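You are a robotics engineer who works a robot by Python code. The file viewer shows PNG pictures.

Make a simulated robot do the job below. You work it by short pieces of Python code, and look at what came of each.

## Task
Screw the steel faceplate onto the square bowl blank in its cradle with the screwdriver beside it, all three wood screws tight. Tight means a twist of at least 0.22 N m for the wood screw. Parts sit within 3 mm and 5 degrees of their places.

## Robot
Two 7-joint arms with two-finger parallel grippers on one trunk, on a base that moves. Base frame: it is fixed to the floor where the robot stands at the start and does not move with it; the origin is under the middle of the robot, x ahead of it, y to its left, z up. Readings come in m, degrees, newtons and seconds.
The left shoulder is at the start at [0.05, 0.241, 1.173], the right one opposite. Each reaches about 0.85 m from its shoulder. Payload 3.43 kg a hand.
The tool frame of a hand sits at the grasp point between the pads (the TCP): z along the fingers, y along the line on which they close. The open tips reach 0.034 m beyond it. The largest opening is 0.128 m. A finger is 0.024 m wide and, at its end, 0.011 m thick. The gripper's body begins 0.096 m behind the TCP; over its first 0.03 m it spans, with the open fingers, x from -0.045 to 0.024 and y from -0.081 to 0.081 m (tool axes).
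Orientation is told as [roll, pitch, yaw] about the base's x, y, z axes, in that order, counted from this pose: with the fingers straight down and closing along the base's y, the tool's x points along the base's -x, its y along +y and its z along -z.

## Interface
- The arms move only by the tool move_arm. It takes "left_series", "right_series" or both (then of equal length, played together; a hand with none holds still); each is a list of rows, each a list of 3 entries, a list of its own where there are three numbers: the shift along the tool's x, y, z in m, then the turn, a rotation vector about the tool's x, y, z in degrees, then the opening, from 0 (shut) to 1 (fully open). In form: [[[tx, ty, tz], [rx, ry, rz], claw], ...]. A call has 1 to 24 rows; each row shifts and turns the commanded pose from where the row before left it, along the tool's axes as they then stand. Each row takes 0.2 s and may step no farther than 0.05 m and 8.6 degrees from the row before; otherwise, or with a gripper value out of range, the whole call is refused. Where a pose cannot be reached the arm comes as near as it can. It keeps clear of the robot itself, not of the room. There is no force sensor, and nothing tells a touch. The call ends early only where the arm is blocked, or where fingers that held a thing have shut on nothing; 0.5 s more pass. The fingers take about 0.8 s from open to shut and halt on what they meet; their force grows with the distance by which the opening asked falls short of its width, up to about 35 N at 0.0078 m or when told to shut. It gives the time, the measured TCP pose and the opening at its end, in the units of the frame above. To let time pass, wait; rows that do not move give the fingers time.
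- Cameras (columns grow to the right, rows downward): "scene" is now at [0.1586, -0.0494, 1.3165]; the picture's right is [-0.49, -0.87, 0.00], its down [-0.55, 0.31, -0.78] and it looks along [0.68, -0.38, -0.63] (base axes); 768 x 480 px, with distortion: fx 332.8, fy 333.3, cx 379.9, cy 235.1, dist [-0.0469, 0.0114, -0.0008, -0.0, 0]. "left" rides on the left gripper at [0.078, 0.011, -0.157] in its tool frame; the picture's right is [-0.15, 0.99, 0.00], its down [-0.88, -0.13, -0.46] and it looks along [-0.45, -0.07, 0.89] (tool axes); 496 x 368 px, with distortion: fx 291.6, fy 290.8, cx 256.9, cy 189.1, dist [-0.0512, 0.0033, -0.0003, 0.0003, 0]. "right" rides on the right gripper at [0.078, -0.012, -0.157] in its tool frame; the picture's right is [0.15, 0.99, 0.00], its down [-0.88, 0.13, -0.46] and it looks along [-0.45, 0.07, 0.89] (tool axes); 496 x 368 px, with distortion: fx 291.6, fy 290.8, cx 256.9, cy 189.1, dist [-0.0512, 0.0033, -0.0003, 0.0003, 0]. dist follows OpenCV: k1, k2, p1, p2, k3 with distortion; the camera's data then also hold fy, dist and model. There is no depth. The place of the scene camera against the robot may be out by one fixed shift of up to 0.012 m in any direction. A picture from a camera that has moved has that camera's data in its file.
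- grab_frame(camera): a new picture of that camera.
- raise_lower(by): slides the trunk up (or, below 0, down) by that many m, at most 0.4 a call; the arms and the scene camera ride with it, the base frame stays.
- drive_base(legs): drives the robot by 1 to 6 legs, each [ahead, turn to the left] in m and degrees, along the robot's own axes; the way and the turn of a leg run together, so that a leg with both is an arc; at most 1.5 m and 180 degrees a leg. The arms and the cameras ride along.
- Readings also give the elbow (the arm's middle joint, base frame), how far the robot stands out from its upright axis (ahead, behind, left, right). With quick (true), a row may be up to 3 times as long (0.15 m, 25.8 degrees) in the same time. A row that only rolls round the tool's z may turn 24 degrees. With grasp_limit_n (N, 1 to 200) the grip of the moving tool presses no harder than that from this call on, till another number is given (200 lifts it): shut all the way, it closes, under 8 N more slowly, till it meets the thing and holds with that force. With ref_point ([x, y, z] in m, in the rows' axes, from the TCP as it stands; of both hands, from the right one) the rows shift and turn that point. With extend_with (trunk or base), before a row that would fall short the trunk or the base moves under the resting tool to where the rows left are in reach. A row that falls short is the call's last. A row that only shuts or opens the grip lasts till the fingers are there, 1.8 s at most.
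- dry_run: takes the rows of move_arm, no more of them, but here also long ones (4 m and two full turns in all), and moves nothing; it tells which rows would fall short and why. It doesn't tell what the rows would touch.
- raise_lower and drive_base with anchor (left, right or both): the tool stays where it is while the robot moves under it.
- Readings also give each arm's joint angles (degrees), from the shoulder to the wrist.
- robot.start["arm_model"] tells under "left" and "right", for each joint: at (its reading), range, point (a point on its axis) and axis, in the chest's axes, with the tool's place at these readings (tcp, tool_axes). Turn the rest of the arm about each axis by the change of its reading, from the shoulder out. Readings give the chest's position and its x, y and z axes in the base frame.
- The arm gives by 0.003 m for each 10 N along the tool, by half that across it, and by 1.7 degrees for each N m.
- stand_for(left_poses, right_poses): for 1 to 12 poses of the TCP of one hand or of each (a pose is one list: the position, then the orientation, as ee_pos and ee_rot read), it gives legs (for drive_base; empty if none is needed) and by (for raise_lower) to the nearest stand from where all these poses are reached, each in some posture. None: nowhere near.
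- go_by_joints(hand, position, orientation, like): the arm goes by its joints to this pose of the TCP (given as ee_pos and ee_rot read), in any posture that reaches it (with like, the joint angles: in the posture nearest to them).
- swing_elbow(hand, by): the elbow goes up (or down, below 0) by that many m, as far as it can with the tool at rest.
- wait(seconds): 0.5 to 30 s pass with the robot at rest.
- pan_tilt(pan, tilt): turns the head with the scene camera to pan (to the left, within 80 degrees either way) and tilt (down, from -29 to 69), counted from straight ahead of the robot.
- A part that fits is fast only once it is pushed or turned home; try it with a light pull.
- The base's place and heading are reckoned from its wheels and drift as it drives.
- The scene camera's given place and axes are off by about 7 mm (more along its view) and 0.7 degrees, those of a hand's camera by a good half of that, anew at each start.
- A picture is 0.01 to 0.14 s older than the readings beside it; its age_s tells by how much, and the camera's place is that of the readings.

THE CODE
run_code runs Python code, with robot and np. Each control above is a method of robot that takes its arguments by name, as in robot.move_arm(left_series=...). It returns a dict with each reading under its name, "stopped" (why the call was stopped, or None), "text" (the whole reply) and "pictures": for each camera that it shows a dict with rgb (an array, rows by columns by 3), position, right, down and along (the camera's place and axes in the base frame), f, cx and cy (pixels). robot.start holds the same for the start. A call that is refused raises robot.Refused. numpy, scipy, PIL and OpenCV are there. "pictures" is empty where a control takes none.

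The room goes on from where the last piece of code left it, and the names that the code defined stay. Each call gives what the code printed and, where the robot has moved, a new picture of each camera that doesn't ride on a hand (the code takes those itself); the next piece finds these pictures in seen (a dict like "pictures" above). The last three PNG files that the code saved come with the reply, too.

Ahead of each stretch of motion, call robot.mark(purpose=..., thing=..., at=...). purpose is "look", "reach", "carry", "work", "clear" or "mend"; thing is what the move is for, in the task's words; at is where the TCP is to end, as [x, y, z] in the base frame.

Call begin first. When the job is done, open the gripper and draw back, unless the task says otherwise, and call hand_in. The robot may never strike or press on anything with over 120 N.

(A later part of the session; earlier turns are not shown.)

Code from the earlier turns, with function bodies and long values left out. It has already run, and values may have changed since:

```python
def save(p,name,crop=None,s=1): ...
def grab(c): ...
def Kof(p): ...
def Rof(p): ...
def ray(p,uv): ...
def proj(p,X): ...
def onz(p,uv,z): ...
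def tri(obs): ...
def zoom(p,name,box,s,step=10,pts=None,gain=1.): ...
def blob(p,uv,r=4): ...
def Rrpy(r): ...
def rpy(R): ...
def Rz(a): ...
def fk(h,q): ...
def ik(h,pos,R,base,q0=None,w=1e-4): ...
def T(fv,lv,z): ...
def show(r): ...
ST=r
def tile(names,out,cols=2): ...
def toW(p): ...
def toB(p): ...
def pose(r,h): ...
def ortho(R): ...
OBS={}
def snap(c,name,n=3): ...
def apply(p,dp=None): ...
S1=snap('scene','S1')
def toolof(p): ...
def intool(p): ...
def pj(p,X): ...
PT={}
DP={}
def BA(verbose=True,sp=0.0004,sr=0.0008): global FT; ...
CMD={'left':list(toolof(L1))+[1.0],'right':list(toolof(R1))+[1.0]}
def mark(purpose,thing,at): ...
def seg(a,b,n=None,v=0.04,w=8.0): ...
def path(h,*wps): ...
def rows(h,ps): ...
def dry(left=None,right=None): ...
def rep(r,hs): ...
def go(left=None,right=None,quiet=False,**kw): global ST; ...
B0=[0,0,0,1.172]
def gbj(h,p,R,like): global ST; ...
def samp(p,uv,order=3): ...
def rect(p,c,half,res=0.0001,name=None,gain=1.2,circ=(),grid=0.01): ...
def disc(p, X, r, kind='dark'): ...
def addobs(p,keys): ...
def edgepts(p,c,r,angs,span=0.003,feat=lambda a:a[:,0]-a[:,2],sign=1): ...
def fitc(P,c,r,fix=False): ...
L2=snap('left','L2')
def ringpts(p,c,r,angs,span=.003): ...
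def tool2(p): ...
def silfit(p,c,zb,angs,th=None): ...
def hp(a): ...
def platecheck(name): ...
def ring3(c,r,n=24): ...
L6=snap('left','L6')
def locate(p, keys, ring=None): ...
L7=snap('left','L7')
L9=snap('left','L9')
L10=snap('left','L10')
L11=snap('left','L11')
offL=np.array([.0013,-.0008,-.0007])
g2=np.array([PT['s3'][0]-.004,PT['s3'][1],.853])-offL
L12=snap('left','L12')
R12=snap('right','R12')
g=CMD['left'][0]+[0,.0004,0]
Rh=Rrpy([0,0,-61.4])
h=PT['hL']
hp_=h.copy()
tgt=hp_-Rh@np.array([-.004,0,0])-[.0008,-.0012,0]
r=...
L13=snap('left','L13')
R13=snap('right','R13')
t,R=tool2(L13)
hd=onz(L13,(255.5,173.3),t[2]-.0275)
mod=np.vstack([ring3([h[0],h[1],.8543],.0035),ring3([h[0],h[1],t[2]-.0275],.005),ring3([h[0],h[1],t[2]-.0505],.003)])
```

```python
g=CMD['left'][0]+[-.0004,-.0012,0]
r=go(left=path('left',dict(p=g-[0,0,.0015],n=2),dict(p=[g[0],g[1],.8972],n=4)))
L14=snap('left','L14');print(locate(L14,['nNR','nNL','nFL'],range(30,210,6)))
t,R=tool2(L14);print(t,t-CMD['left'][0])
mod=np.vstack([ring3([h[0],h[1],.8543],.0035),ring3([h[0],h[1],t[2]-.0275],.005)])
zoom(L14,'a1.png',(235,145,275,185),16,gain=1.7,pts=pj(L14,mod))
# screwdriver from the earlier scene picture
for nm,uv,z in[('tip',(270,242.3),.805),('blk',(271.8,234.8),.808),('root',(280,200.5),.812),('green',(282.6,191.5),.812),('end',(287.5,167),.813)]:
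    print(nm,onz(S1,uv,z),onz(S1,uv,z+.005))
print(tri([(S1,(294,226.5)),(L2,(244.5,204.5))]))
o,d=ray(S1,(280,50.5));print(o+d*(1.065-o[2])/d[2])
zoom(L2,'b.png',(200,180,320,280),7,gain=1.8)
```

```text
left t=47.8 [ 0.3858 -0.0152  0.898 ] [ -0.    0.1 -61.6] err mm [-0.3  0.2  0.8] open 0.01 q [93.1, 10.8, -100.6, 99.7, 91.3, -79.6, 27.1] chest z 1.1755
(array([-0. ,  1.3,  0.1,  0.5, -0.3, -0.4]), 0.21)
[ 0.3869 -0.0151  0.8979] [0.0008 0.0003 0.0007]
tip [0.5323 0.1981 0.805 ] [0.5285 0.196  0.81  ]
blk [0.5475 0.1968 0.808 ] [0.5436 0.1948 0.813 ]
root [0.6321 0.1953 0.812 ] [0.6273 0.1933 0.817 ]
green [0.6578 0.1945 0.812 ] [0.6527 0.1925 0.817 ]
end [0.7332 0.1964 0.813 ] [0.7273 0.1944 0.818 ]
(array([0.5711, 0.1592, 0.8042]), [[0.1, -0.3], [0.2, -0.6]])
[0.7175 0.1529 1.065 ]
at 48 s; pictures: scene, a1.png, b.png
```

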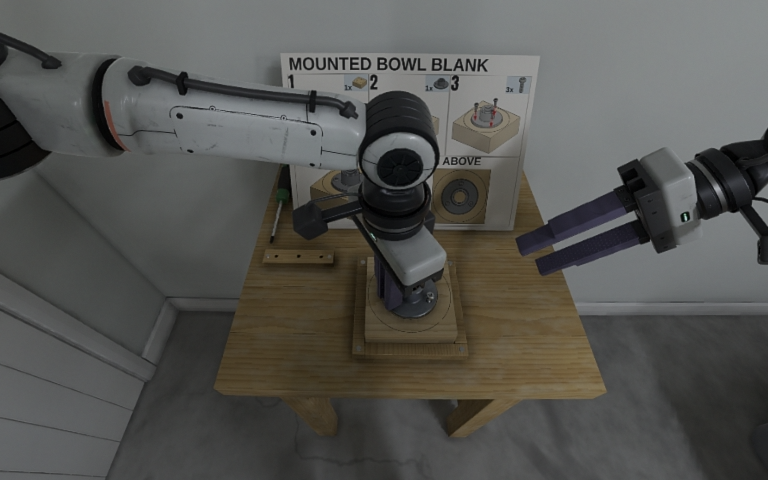

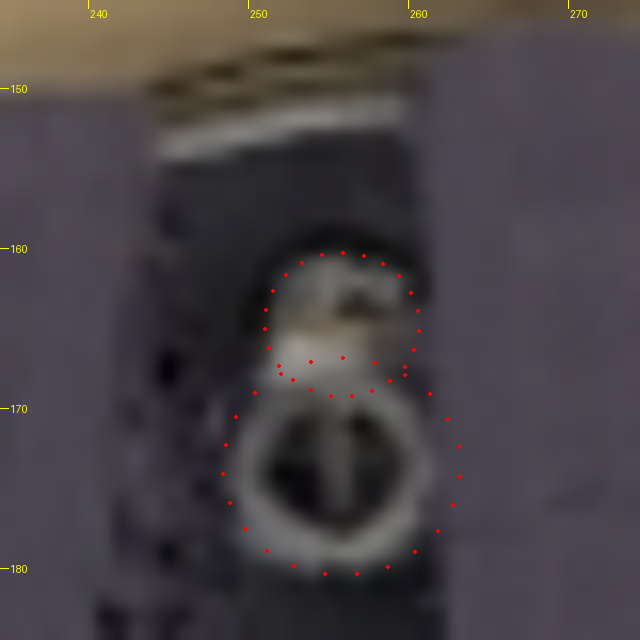

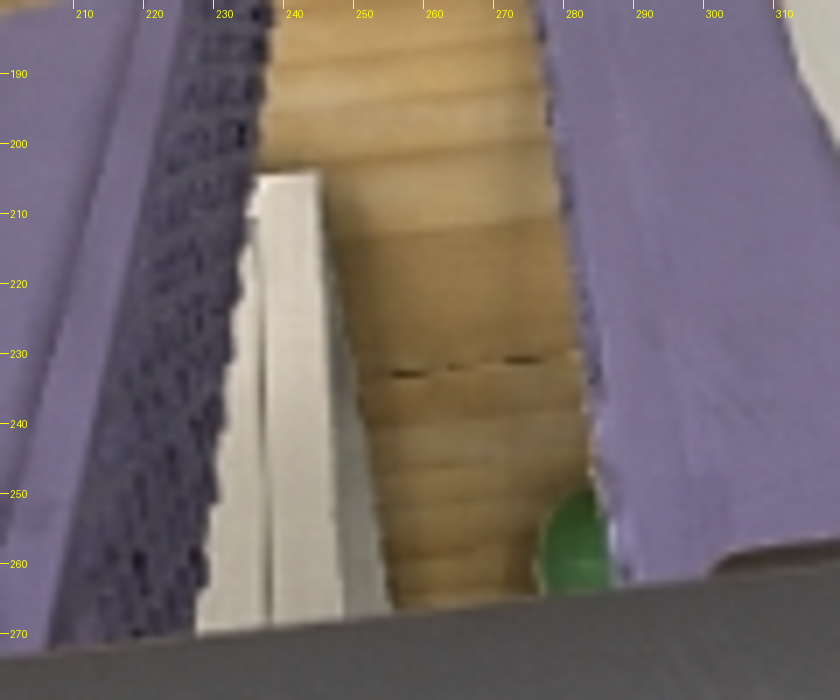

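```python
g=CMD['left'][0].copy()
mark('clear','third wood screw',g+[0,0,.04])
r=go(left=path('left',dict(p=g+[0,0,.0008],o=.022,n=2),dict(n=1),dict(p=g+[0,0,.04],n=2)))
L15=snap('left','L15');print(locate(L15,['nNR','nNL','nFL'],range(30,210,6)))
Rs=Rrpy([0,-30,-1.4]);gs=np.array([.598,.196,.8355])
mark('reach','screwdriver',gs)
r=go(left=path('left',dict(p=[.52,.17,.925],R=Rrpy([0,-24,-12]),n=7),dict(p=gs+[-.02,0,.045],R=Rs,n=3)))
L16=snap('left','L16');R14=snap('right','R14');print(locate(R14,['nNR'],range(150,370,6)));print(toolof(L16)[0])
zoom(L15,'a.png',(180,110,330,230),7,gain=1.6,pts=pj(L15,np.vstack([ring3([*PT[k][:2],.8705],.005) for k in('hL','hR','hF')])))
zoom(L16,'b.png',(140,0,380,280),4,gain=1.6,pts=pj(L16,np.array([PT['tip'],PT['blk'],PT['mL'],[.632,.1953,.812],[.571,.1592,.8042]])))
```

```text
left t=49.5 [ 0.386  -0.0163  0.9363] [  0.1   0.1 -61.6] err mm [-0.  -0.9 -0.9] open 0.022 q [96.3, 11.2, -97.1, 100.3, 95.0, -83.3, 26.8] chest z 1.1754
(array([ 0.6,  1.3,  0.7,  0.5, -0.4, -0.2]), 0.43)
left t=52.0 [0.5774 0.194  0.8804] [  0.2 -29.8  -1.8] err mm [-0.6 -2.  -0.1] open 0.022 q [88.8, 42.4, -104.2, 100.7, 57.7, -61.7, 68.0] chest z 1.1726
(array([-0.9, -1.9, -0.3, -0. ,  0.1,  0.1]), 0.6)
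[0.5784 0.1936 0.881 ]
at 52 s; pictures: scene, a.png, b.png
```

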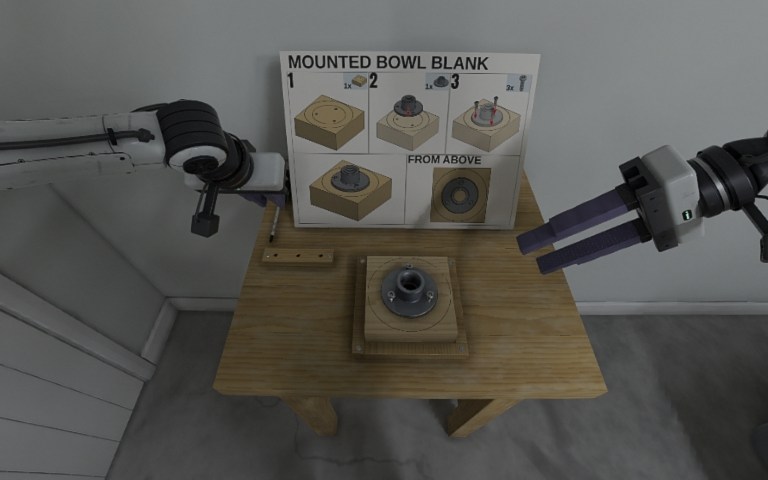

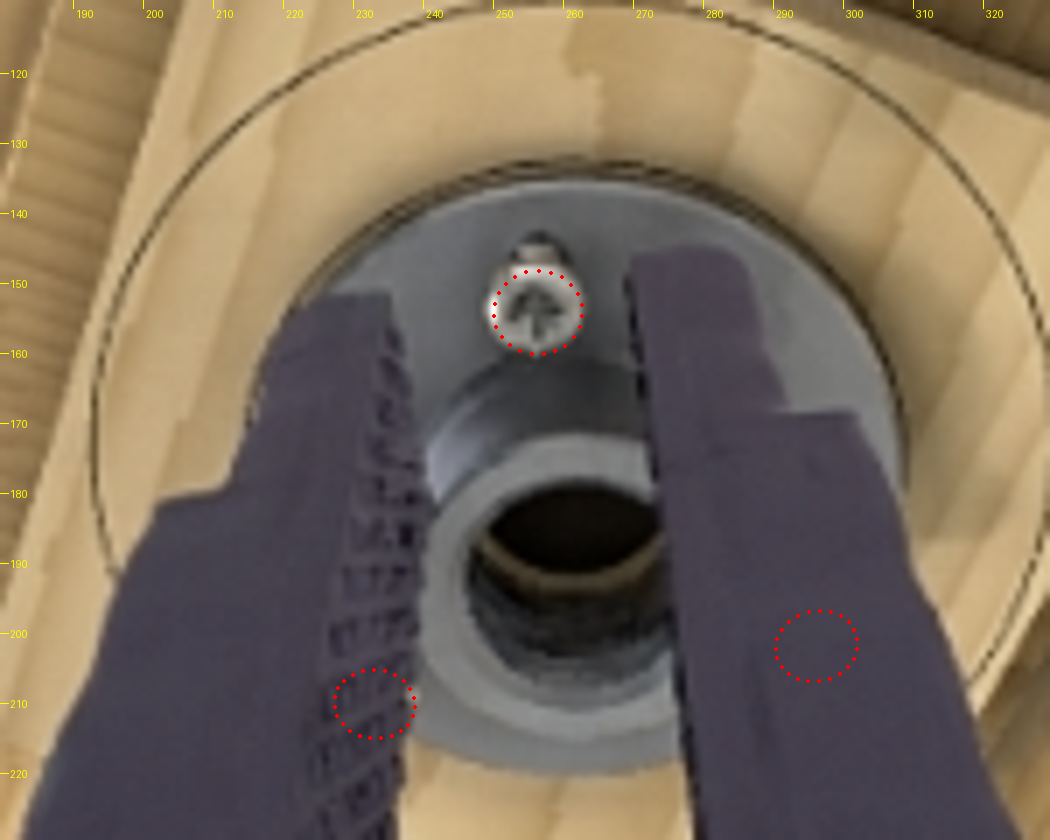

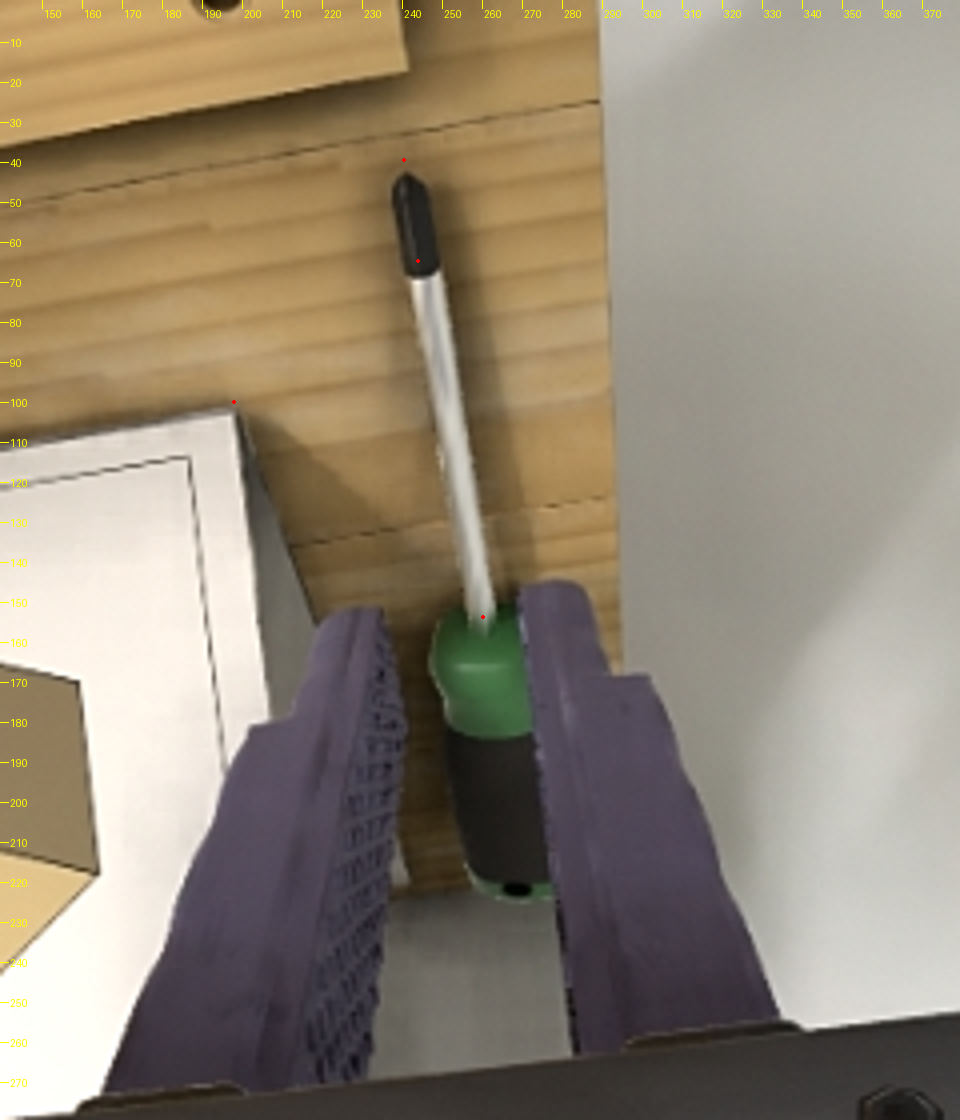

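```python
OBS['L16']={'tip':(241.2,42.5),'blk':(245.6,67.8),'bL':(198,102.2),'root':(260,156.5),'kFL':(241.5,17)}
OBS['S1'].update(bL=(294,226.5),root=(280,200.5),kFL=(264.5,248.2));OBS['L2'].update(bL=(244.8,204.3));OBS['L1'].update(kFL=(396.8,129.2))
BA(False,sp=.0008);BC=(PT['hL']+PT['hR']+PT['hF'])/3
print(BC,DP['L16'],tool2(L16)[0],tool2(L16)[0]-CMD['left'][0],[(k,PT[k]) for k in OBS['L16']])
for z in(.806,.809,.812): print(onz(L16,(260,156.5),z),onz(L16,(241.2,42.5),z-.004),onz(L16,(268.5,221.5),z+.016))
zoom(L16,'a.png',(225,35,265,80),16,gain=2)
```

```text
[ 0.4046 -0.0469  0.8485] [-0.001   0.0002 -0.0005  0.      0.0002  0.    ] [0.5775 0.1937 0.8804] [-0.0005 -0.0023 -0.0001] [('tip', array([0.5329, 0.1983, 0.8051])), ('blk', array([0.5492, 0.1979, 0.8069])), ('bL', array([0.5713, 0.159 , 0.8047])), ('root', array([0.6318, 0.1949, 0.8137])), ('kFL', array([0.5136, 0.2019, 0.8146]))]
[0.6411 0.1942 0.806 ] [0.5347 0.1982 0.802 ] [0.7401 0.1886 0.822 ]
[0.6375 0.1945 0.809 ] [0.533  0.1984 0.805 ] [0.7342 0.189  0.825 ]
[0.6339 0.1948 0.812 ] [0.5313 0.1985 0.808 ] [0.7283 0.1894 0.828 ]
at 52 s; pictures: a.png
```

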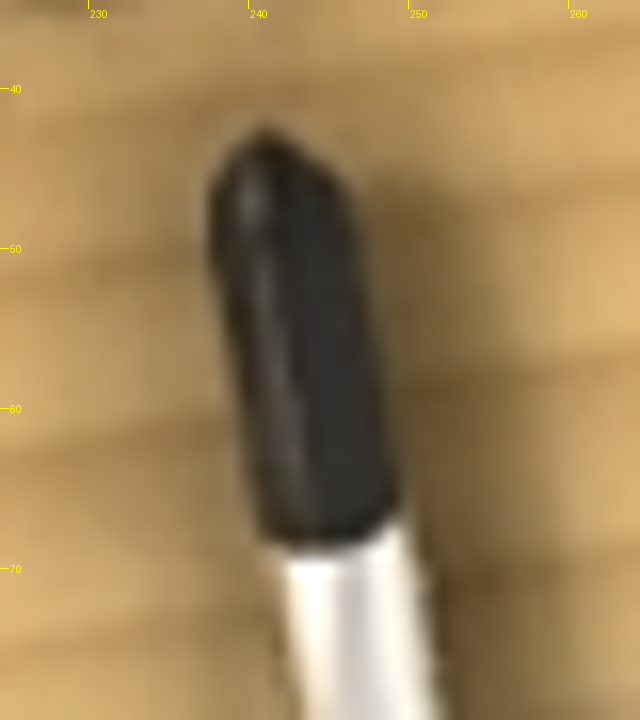

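```python
gs=np.array([.598,.1975,.8362]);Rs=Rrpy([0,-30,-1.7])
r=go(left=path('left',dict(p=gs+[-.004,0,.014],R=Rs,o=.018,n=2),dict(p=gs,n=2)))
L17=snap('left','L17')
r=go(left=path('left',dict(o=0,n=1)),grasp_limit_n=200)
L18=snap('left','L18')
zoom(L17,'a1.png',(190,0,330,280),4,gain=1.6);zoom(L18,'a2.png',(190,0,330,280),4,gain=1.6);tile(['a1.png','a2.png'],'a.png')
```

```text
left t=53.3 [0.5983 0.1974 0.8372] [  0.2 -29.8  -1.8] err mm [ 0.3 -0.1  1. ] open 0.0191 q [84.8, 38.7, -106.5, 92.4, 55.6, -55.6, 67.1] chest z 1.172
left t=54.0 [0.5983 0.1975 0.8373] [ -0.3 -29.9  -1.4] err mm [ 0.3 -0.   1.1] open 0.0046 q [84.7, 39.1, -106.3, 92.5, 55.8, -55.2, 67.0] chest z 1.172
at 54 s; pictures: scene, a.png
```

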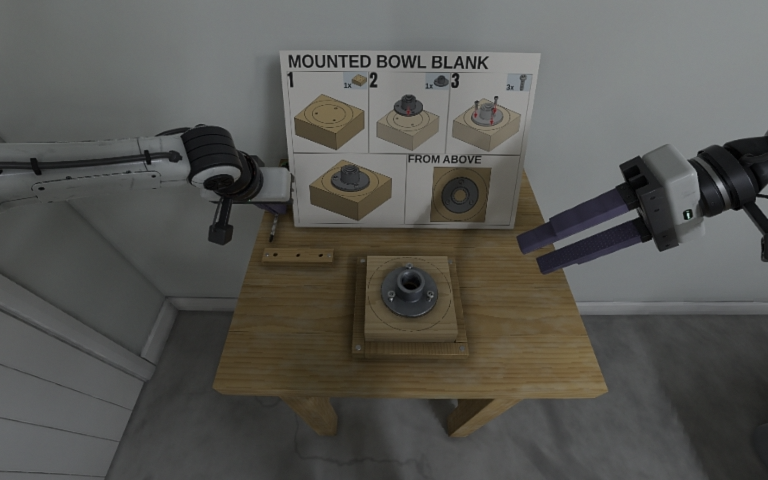

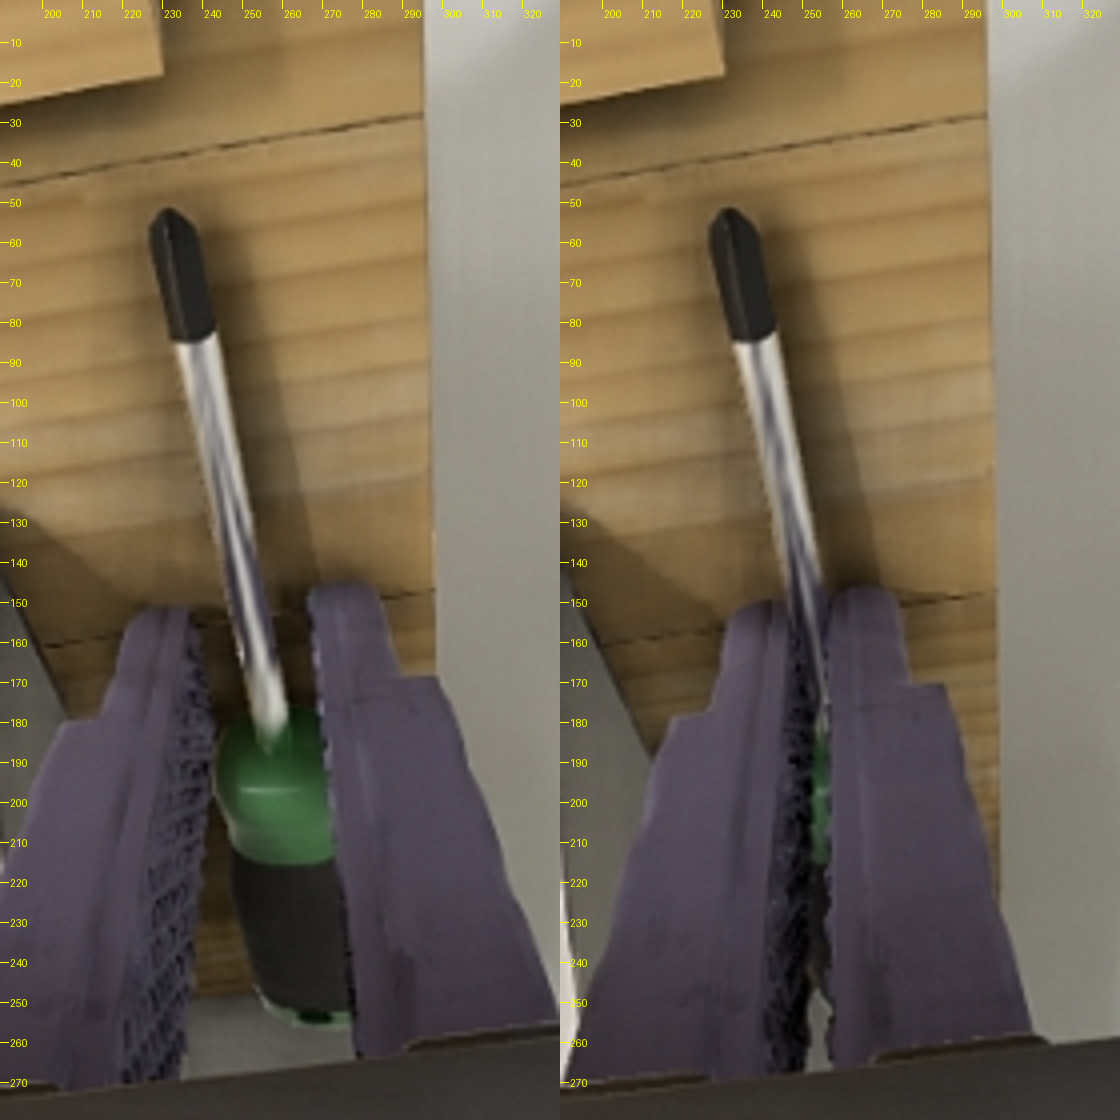

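```python
PICK=[CMD['left'][0].copy(),CMD['left'][1].copy()]
tP=PICK[0]+[0,-.002,.0005];RP=PICK[1]
tipL=RP.T@(np.array([.533,.1983,.805])-tP);aL=RP.T@np.array([.1,-.003,.006]);aL[1]=0;aL/=np.linalg.norm(aL);tipL[1]=0;print(tipL,aL)
RH=Rrpy([0,-56.6,-90]);pH=np.array([.405,.02,.985])
aW=RH@aL;tipW=pH+RH@tipL;print(aW,tipW,tipW+.162*aW)
print(ik('left',pH,RH,B0,ST['left_joint angles']),ik('right',tipW+.162*aW,Rrpy([60,0,0]),B0,ST['right_joint angles']))
for k in('hL','hR','hF'): print(ik('right',[*PT[k][:2],1.03],Rrpy([0,0,0]),B0,[87,22,-95,104,-94,85,-96]))
mark('carry','screwdriver',pH)
r=go(left=path('left',dict(p=PICK[0]+[-.004,0,.025],n=2)))
L19=snap('left','L19');d=np.abs(L19['rgb'][55:80,228:240].mean(2)-L18['rgb'][55:80,228:240].mean(2)).mean();print(d)
pl=path('left',dict(p=[.565,.195,.91],n=2),dict(p=[.47,.17,.965],R=Rrpy([0,-36,-10]),n=3),dict(p=pH,R=RH,n=11))
pre=tipW+.262*aW
pr=path('right',dict(p=pre,R=Rrpy([60,0,0]),o=.056,n=16))
dry(left=pl,right=pr)
zoom(L19,'a.png',(190,0,330,280),3,gain=1.6)
```

```text
[ 0.0722  0.     -0.0051] [-0.8944  0.      0.4473]
[ 0.     -0.8657  0.5005] [0.405  0.064  0.9275] [ 0.405  -0.0763  1.0086]
(array([ 63.,  50., -69., 115., 107., -49., -40.]), 0.0) (array([  71.,   62.,  -75.,  115.,  -53.,   48., -146.]), 0.0)
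(array([100.,  17., -84., 102., -79.,  97., -94.]), 0.0)
(array([100.,  27., -84., 109., -78.,  97., -98.]), 0.0)
(array([  99.,   20.,  -85.,   95.,  -80.,   98., -104.]), 0.0)
left t=54.8 [0.5935 0.1964 0.8611] [ -0.2 -29.8  -1.6] err mm [-0.5 -1.1 -0.1] open 0.0047 q [87.0, 40.6, -105.0, 95.4, 57.8, -58.0, 66.1] chest z 1.172
7.02111111111111
every row is in reach
at 55 s; pictures: scene, a.png
```

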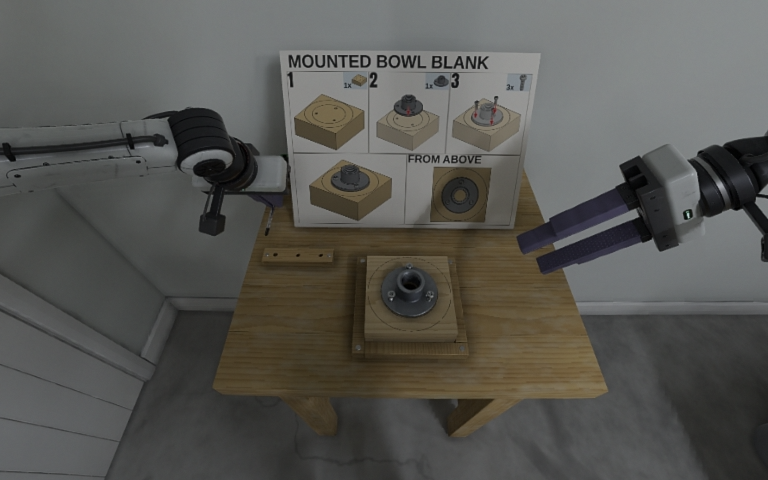

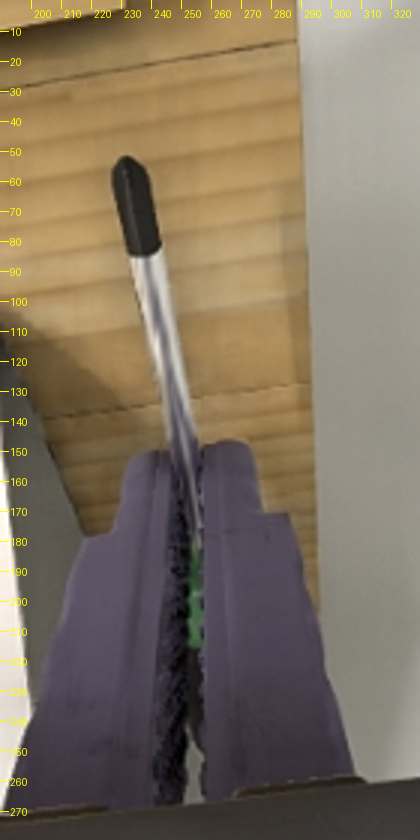

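```python
cl=[]
for t,R,_ in pl:
    E=t+R@(tipL+.21*aL);cl.append(max(E[1]-.158,(.571+(E[2]-.804)*.56-E[0])*.87)-.016)
print(np.round(cl,3));assert min(cl)>.008
r=go(left=pl,right=pr)
L20=snap('left','L20');R15=snap('right','R15');S4=snap('scene','S4')
print(locate(S4,['nNR','nNL'],range(120,240,6)))
t,R=pose(r,'left');mod=np.array([t+R@(tipL+s*aL) for s in(0,.016,.1,.128,.162,.207)])
zoom(R15,'a.png',(150,60,400,270),5,gain=1.3,pts=pj(R15,mod));zoom(S4,'b.png',(290,160,540,300),5,gain=1.8,pts=pj(S4,mod))
zoom(L20,'c.png',(215,42,255,92),14,gain=2.5)
```

```text
[ 0.018  0.017  0.001 -0.014  0.024  0.035  0.049  0.065  0.083  0.102
  0.123  0.145  0.168  0.192  0.216  0.24 ]
Traceback (most recent call last):
  File "code35", line 5, in <module>
    print(np.round(cl,3));assert min(cl)>.008
                                 ^^^^^^^^^^^^
AssertionError
at 55 s; pictures: none, as the robot has not moved
```

```python
pl=path('left',dict(p=[.56,.198,.91],n=2),dict(p=[.49,.195,.96],R=Rrpy([0,-35,-2]),n=2),dict(p=pH,R=RH,n=12))
cl=[]
for t,R,_ in pl:
    E=t+R@(tipL+.21*aL);cl.append(max(E[1]-.158,(.571+(E[2]-.804)*.56-E[0])*.87)-.016)
print(np.round(cl,3));assert min(cl)>.008
r=go(left=pl,right=pr)
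L20=snap('left','L20');R15=snap('right','R15');S4=snap('scene','S4')
print(locate(S4,['nNR','nNL'],range(120,240,6)))
t,R=pose(r,'left');mod=np.array([t+R@(tipL+s*aL) for s in(0,.016,.1,.128,.162,.207)])
zoom(R15,'a.png',(150,60,400,270),5,gain=1.3,pts=pj(R15,mod));zoom(S4,'b.png',(290,160,540,300),5,gain=1.8,pts=pj(S4,mod))
zoom(L20,'c.png',(215,42,255,92),14,gain=2.5)
```

```text
[0.019 0.02  0.018 0.016 0.011 0.024 0.039 0.056 0.075 0.096 0.118 0.141
 0.165 0.19  0.215 0.24 ]
left t=58.4 [0.404  0.018  0.9855] [  0.4 -56.8 -90.2] err mm [-1.  -2.   0.5] open 0.0047 q [83.7, 52.4, -93.8, 115.5, 121.2, -36.3, -48.0] chest z 1.172
right t=58.4 [ 0.4062 -0.1634  1.0587] [59.7  0.1  0.1] err mm [ 1.2 -0.6  0. ] open 0.0556 q [73.9, 72.7, -70.2, 111.3, -41.6, 61.9, -153.7] chest z 1.172
(array([-0.2, -0.3, -0.4, -0. ,  0.1, -0.2]), 0.77)
at 58 s; pictures: scene, a.png, b.png, c.png
```

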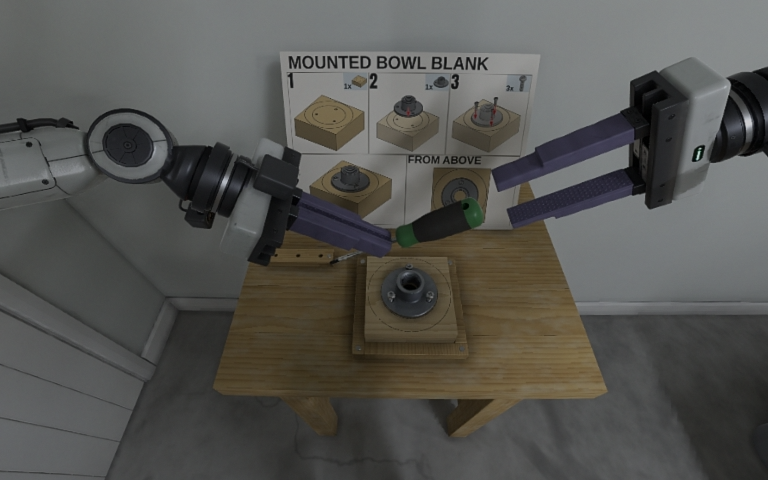

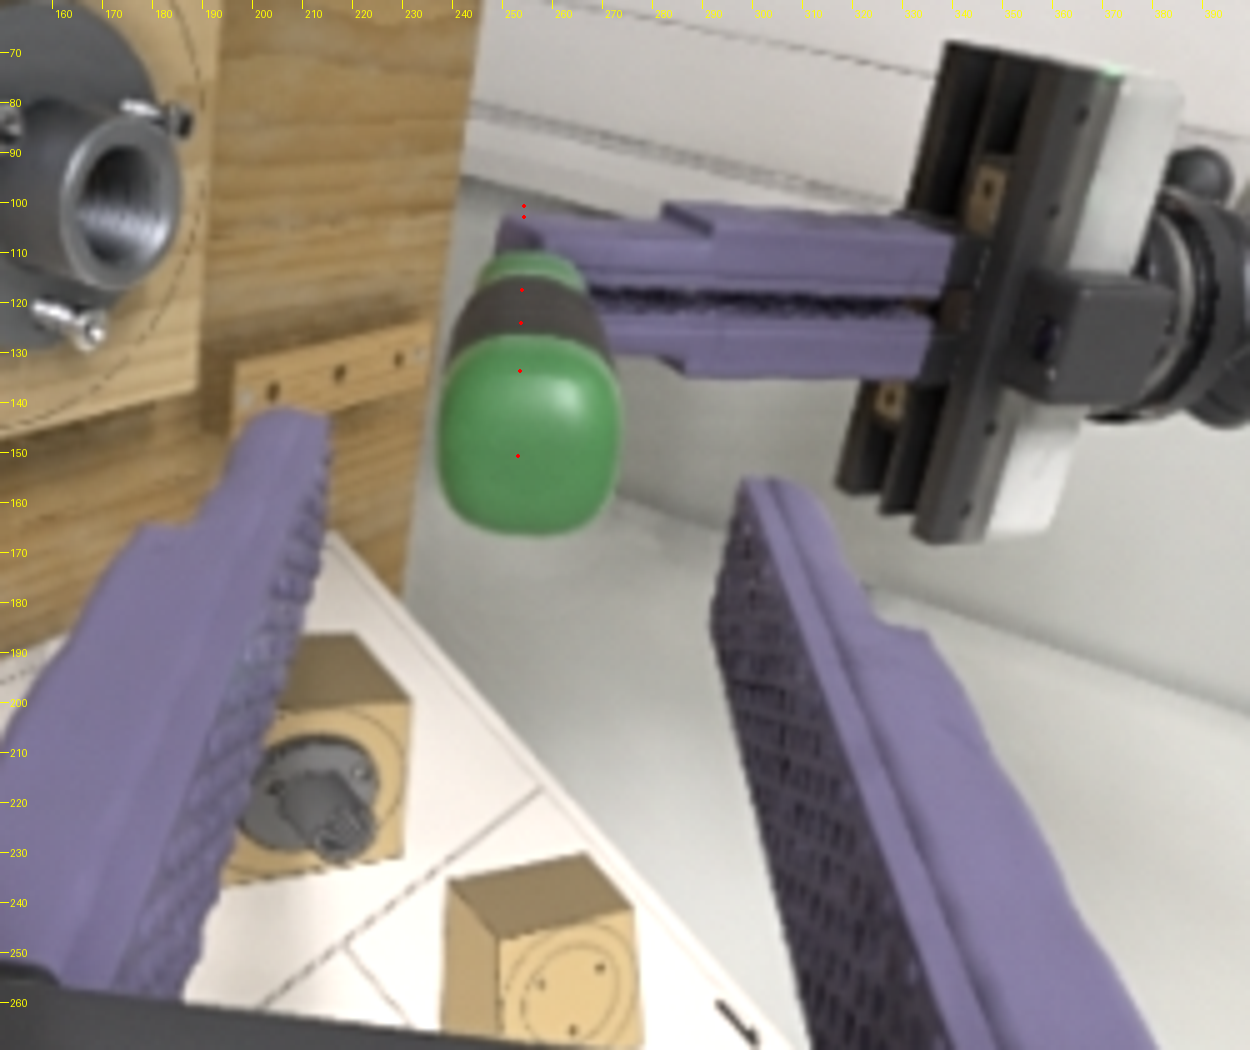

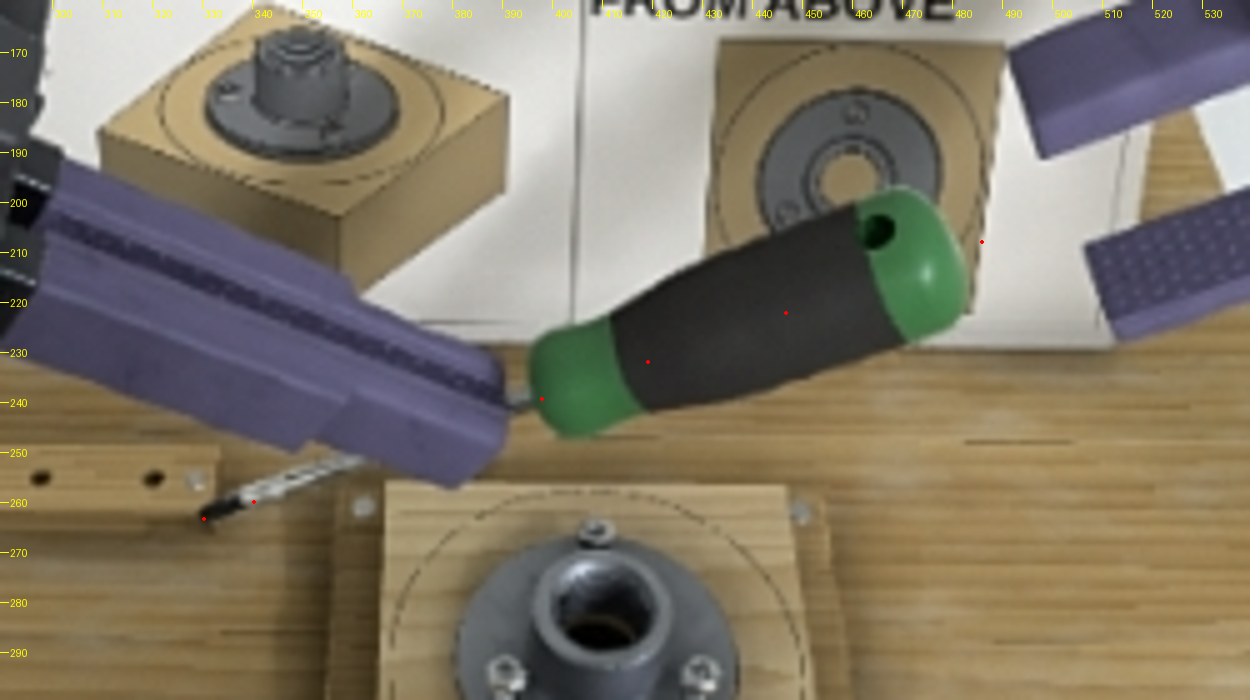

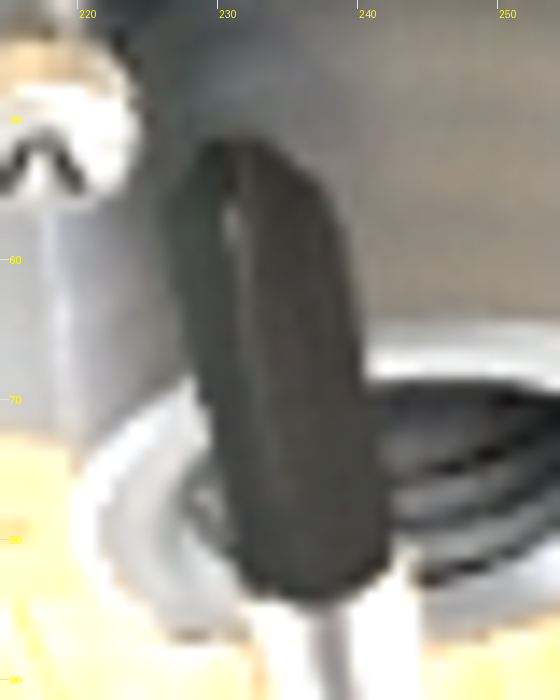

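```python
print(locate(R15,['nNR','nNL','nFR'],range(170,370,6)))
t,R=tool2(R15);print(t,rpy(R),t-CMD['right'][0])
for a,b in[((473.5,212.5),(255.3,146.5)),((405,235.7),(255.6,121.3))]:
    X,e_=tri([(S4,a),(R15,b)]);print(X,R.T@(X-t),e_)
tl,Rl=toolof(L20);print(tl,rpy(Rl))
for s in(0,.11,.19): print(R.T@(tl+Rl@(tipL+s*aL)-t))
o,d=ray(S4,(329,262.8));X=o+d*((tl+Rl@tipL)[0]-o[0])/d[0];print(R.T@(X-t))
```

```text
(array([-0.5, -1.1, -3.4, -0.2,  0.1,  0.1]), 0.45)
[ 0.4067 -0.1633  1.0569] [59.8738 -0.0023  0.1159] [ 0.0017 -0.0004 -0.0017]
[ 0.405  -0.1057  1.0237] [0.0016 0.0002 0.0665] [[0.0, 0.3], [0.2, 0.4]]
[ 0.4057 -0.0332  0.982 ] [0.0007 0.0005 0.1501] [[0.1, 0.7], [0.3, 0.7]]
[0.4059 0.0183 0.9855] [  0.291  -56.8803 -90.0975]
[0.0003 0.0014 0.2596]
[0.0004 0.0018 0.1496]
[0.0004 0.002  0.0696]
[0.0003 0.0011 0.262 ]
at 58 s; pictures: none, as the robot has not moved
```

```python
p0,R_=CMD['right'][:2]
pg=p0+R_@np.array([.0008,.0005,.102])
mark('reach','screwdriver',pg)
r=go(right=path('right',dict(p=p0+R_@np.array([.0008,.0005,.085]),o=.046,n=3),dict(p=pg,o=.042,n=1),dict(o=0,n=1)),grasp_limit_n=200)
R16=snap('right','R16');L21=snap('left','L21')
HO={h:[CMD[h][0].copy(),CMD[h][1].copy()] for h in CMD}
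rep(r,['left'])
zoom(R16,'a.png',(170,70,350,260),5,gain=1.5,pts=pj(intool(R16),np.array([[0,0,.158],[0,0,.058],[0,0,-.04]])))
```

```text
right t=60.9 [ 0.404  -0.073   1.0077] [59.7  0.1  0.1] err mm [-0.2  1.3 -0.4] open 0.0291 q [72.1, 61.6, -77.5, 115.6, -53.3, 47.0, -145.8] chest z 1.172
left t=60.9 [0.406  0.0185 0.984 ] [  0.4 -56.6 -90.2] err mm [ 1.  -1.5 -1. ] open 0.0052 q [83.8, 52.4, -93.9, 115.5, 121.0, -36.3, -47.8] chest z 1.172
at 61 s; pictures: scene, a.png
```

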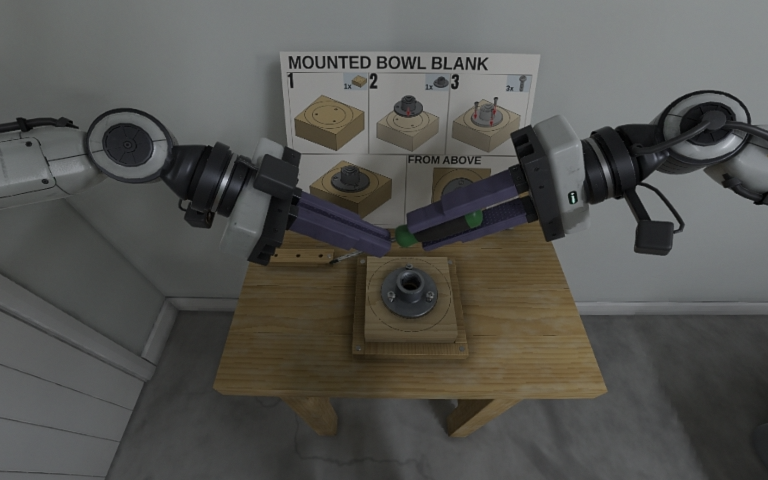

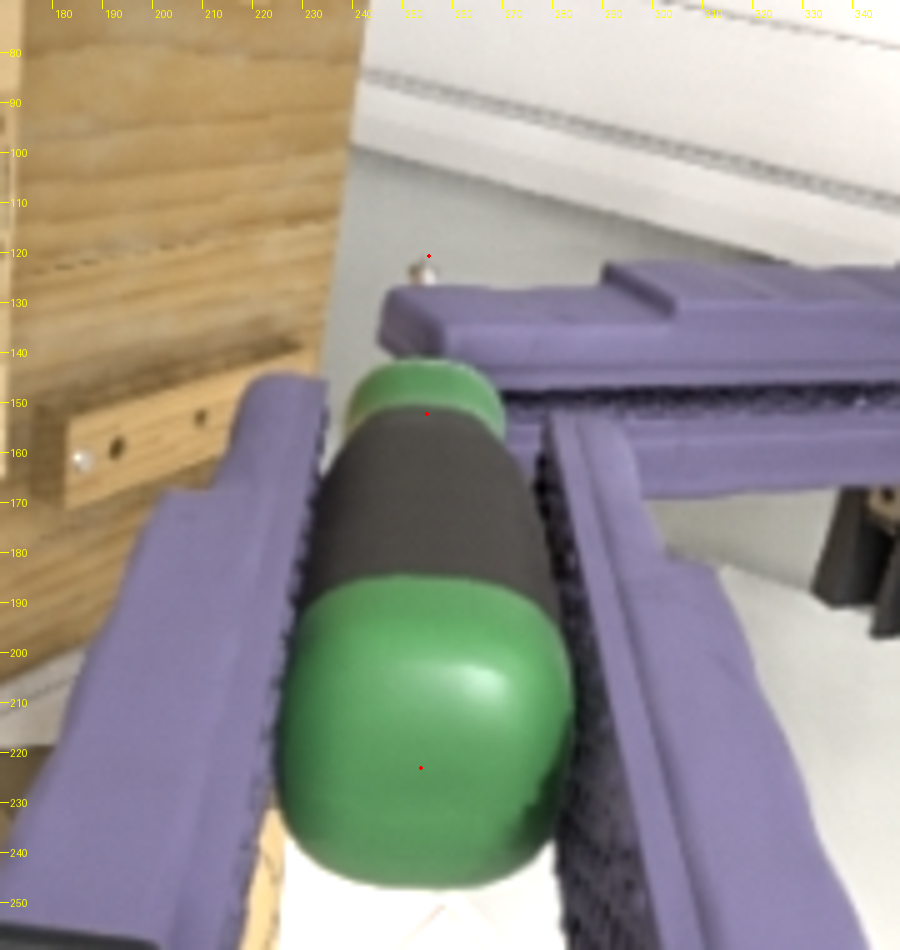

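```python
pl0,Rl0=CMD['left'][:2]
mark('clear','screwdriver',[.36,.05,.94])
r=go(left=path('left',dict(o=.03,n=1),dict(p=pl0+Rl0@[0,0,-.035]+[0,0,.004],o=.04,n=2)))
R17=snap('right','R17');L22=snap('left','L22',6);S5=snap('scene','S5')
zoom(R17,'a1.png',(225,105,285,165),10,gain=1.5,pts=pj(intool(R17),np.array([[0,0,.158],[0,0,.058],[0,0,-.04]])))
zoom(L22,'a2.png',(205,30,265,90),10,gain=2.5);tile(['a1.png','a2.png'],'a.png')
nm=[]
for i,(p,c) in enumerate([(L7,[*PT['hR'][:2],.8715]),(L11,[*PT['hF'][:2],.8715]),(L15,[*PT['hL'][:2],.8715]),(L6,[*PT['hR'][:2],.8715]),(L10,[*PT['hF'][:2],.8715]),(L14,[*PT['hL'][:2],.8715]),(L10,[*PT['hR'][:2],.8715]),(L11,[*PT['hR'][:2],.8715]),(L9,[*PT['hR'][:2],.8715])]):
    rect(p,c,.008,.00004,name='t%d.png'%i,gain=2);nm.append('t%d.png'%i)
tile(nm,'b.png',3)
```

```text
left t=62.4 [0.4075 0.0482 1.0075] [  0.4 -56.6 -90.6] err mm [ 2.5 -1.1 -0.8] open 0.0399 q [85.7, 57.4, -91.8, 115.9, 126.5, -41.5, -51.8] chest z 1.174
at 62 s; pictures: scene, a.png, b.png
```

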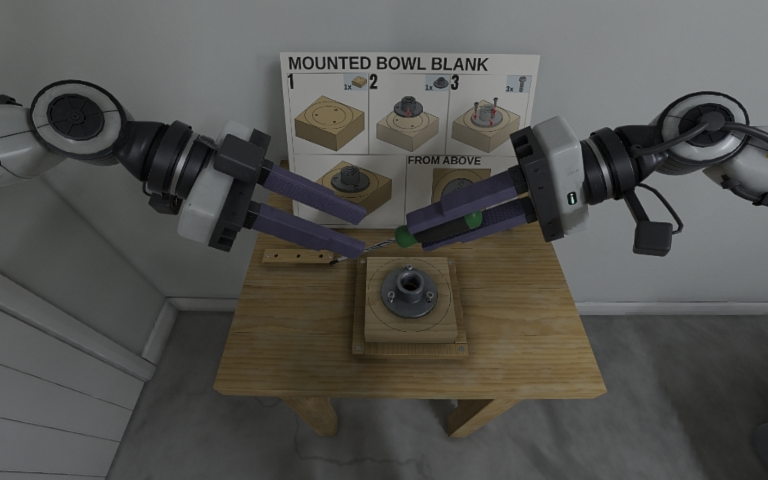

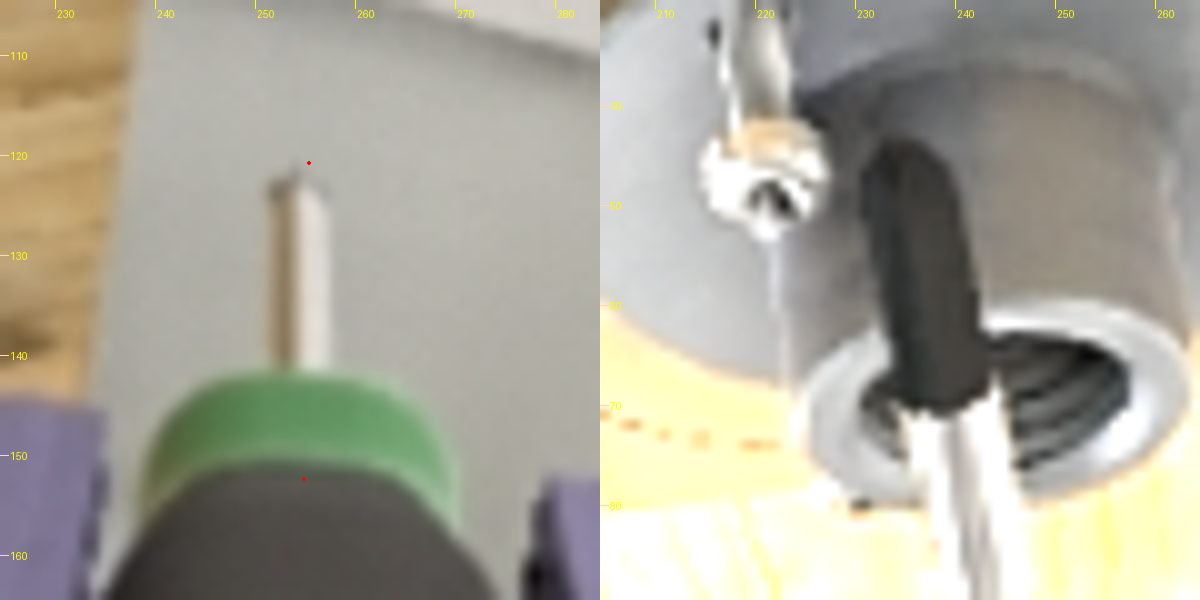

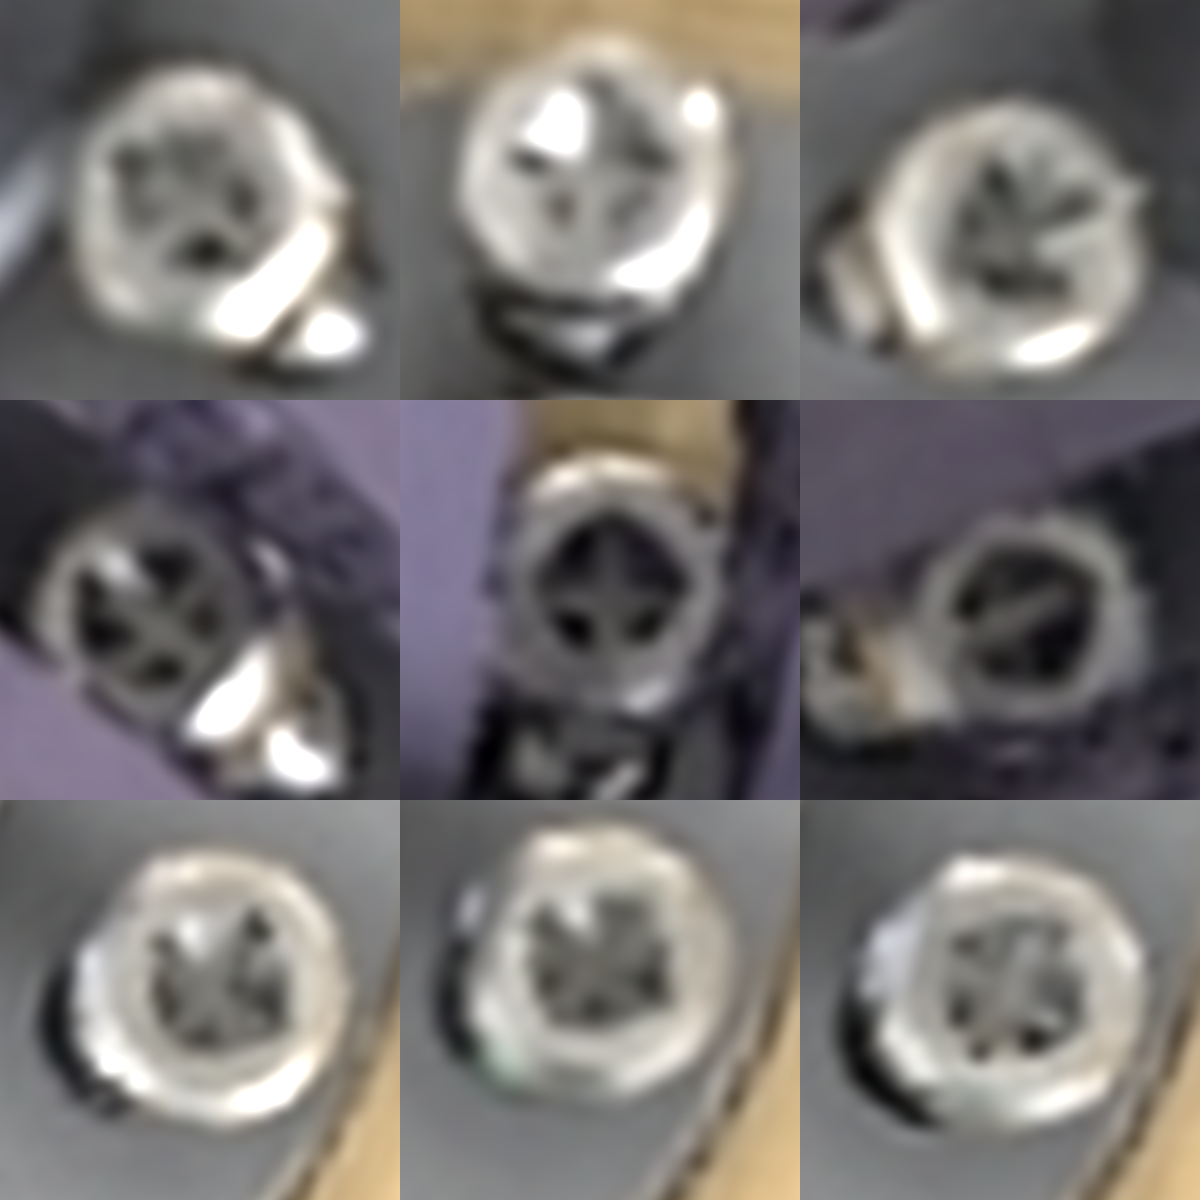

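```python
TIP=np.array([0,-.0011,.158])
def tpath(*wps):
    a=[CMD['right'][0]+CMD['right'][1]@TIP,CMD['right'][1],0.];out=[]
    for w in wps:
        b=[np.array(w.get('p',a[0]),float),w.get('R',a[1]),0.];out+=seg(a,b,w.get('n'),w.get('v',.04),w.get('w',8.));a=b
    return [[p-R@TIP,R,0.] for p,R,_ in out]
h=PT['hR'];Rd=Rrpy([0,0,57])
pr=tpath(dict(p=[h[0],h[1],.90],R=Rd,n=11),dict(p=[h[0]-.001,h[1],.880],n=2))
pl=path('left',dict(p=[.39,.065,.995],R=Rrpy([0,-54,-80]),o=.05,n=5),dict(p=[.36,.05,.94],R=Rrpy([0,-50,-63]),o=.06,n=8))
dry(left=pl,right=pr)
mark('carry','screwdriver',pr[-1][0])
r=go(left=pl,right=pr)
R18=snap('right','R18');L23=snap('left','L23');S6=snap('scene','S6')
print(locate(R18,['nNR','nNL','nFR'],range(170,310,6)))
t,R=tool2(R18);print(t,rpy(R),t+R@TIP-h)
zoom(R18,'a.png',(170,40,350,200),6,gain=1.3,pts=pj(R18,np.vstack([ring3([*h[:2],.8715],.005),[t+R@TIP]])))
zoom(L23,'b.png',(100,20,400,240),4,gain=1.5,pts=pj(L23,np.vstack([list(PT.values()),[t+R@TIP]])))
```

```text
every row is in reach
left t=65.5 [0.3593 0.0501 0.9394] [ -0.2 -49.9 -63.1] err mm [-0.7  0.1 -0.6] open 0.0599 q [81.8, 60.6, -102.4, 140.7, 46.6, -35.3, 33.8] chest z 1.1724
right t=65.5 [ 0.3864 -0.0737  1.0378] [ 0.1  0.  56.8] err mm [ 0.3 -0.1 -0.2] open 0.0291 q [103.4, 27.3, -86.4, 108.4, -75.4, 95.4, -154.7] chest z 1.1724
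(array([-0.1, -1.8, -0.9, -0.1,  0. , -0.1]), 0.52)
[ 0.3876 -0.0747  1.0379] [ 0.2071 -0.0012 56.7747] [-0.     -0.0008  0.0312]
at 65 s; pictures: scene, a.png, b.png
```

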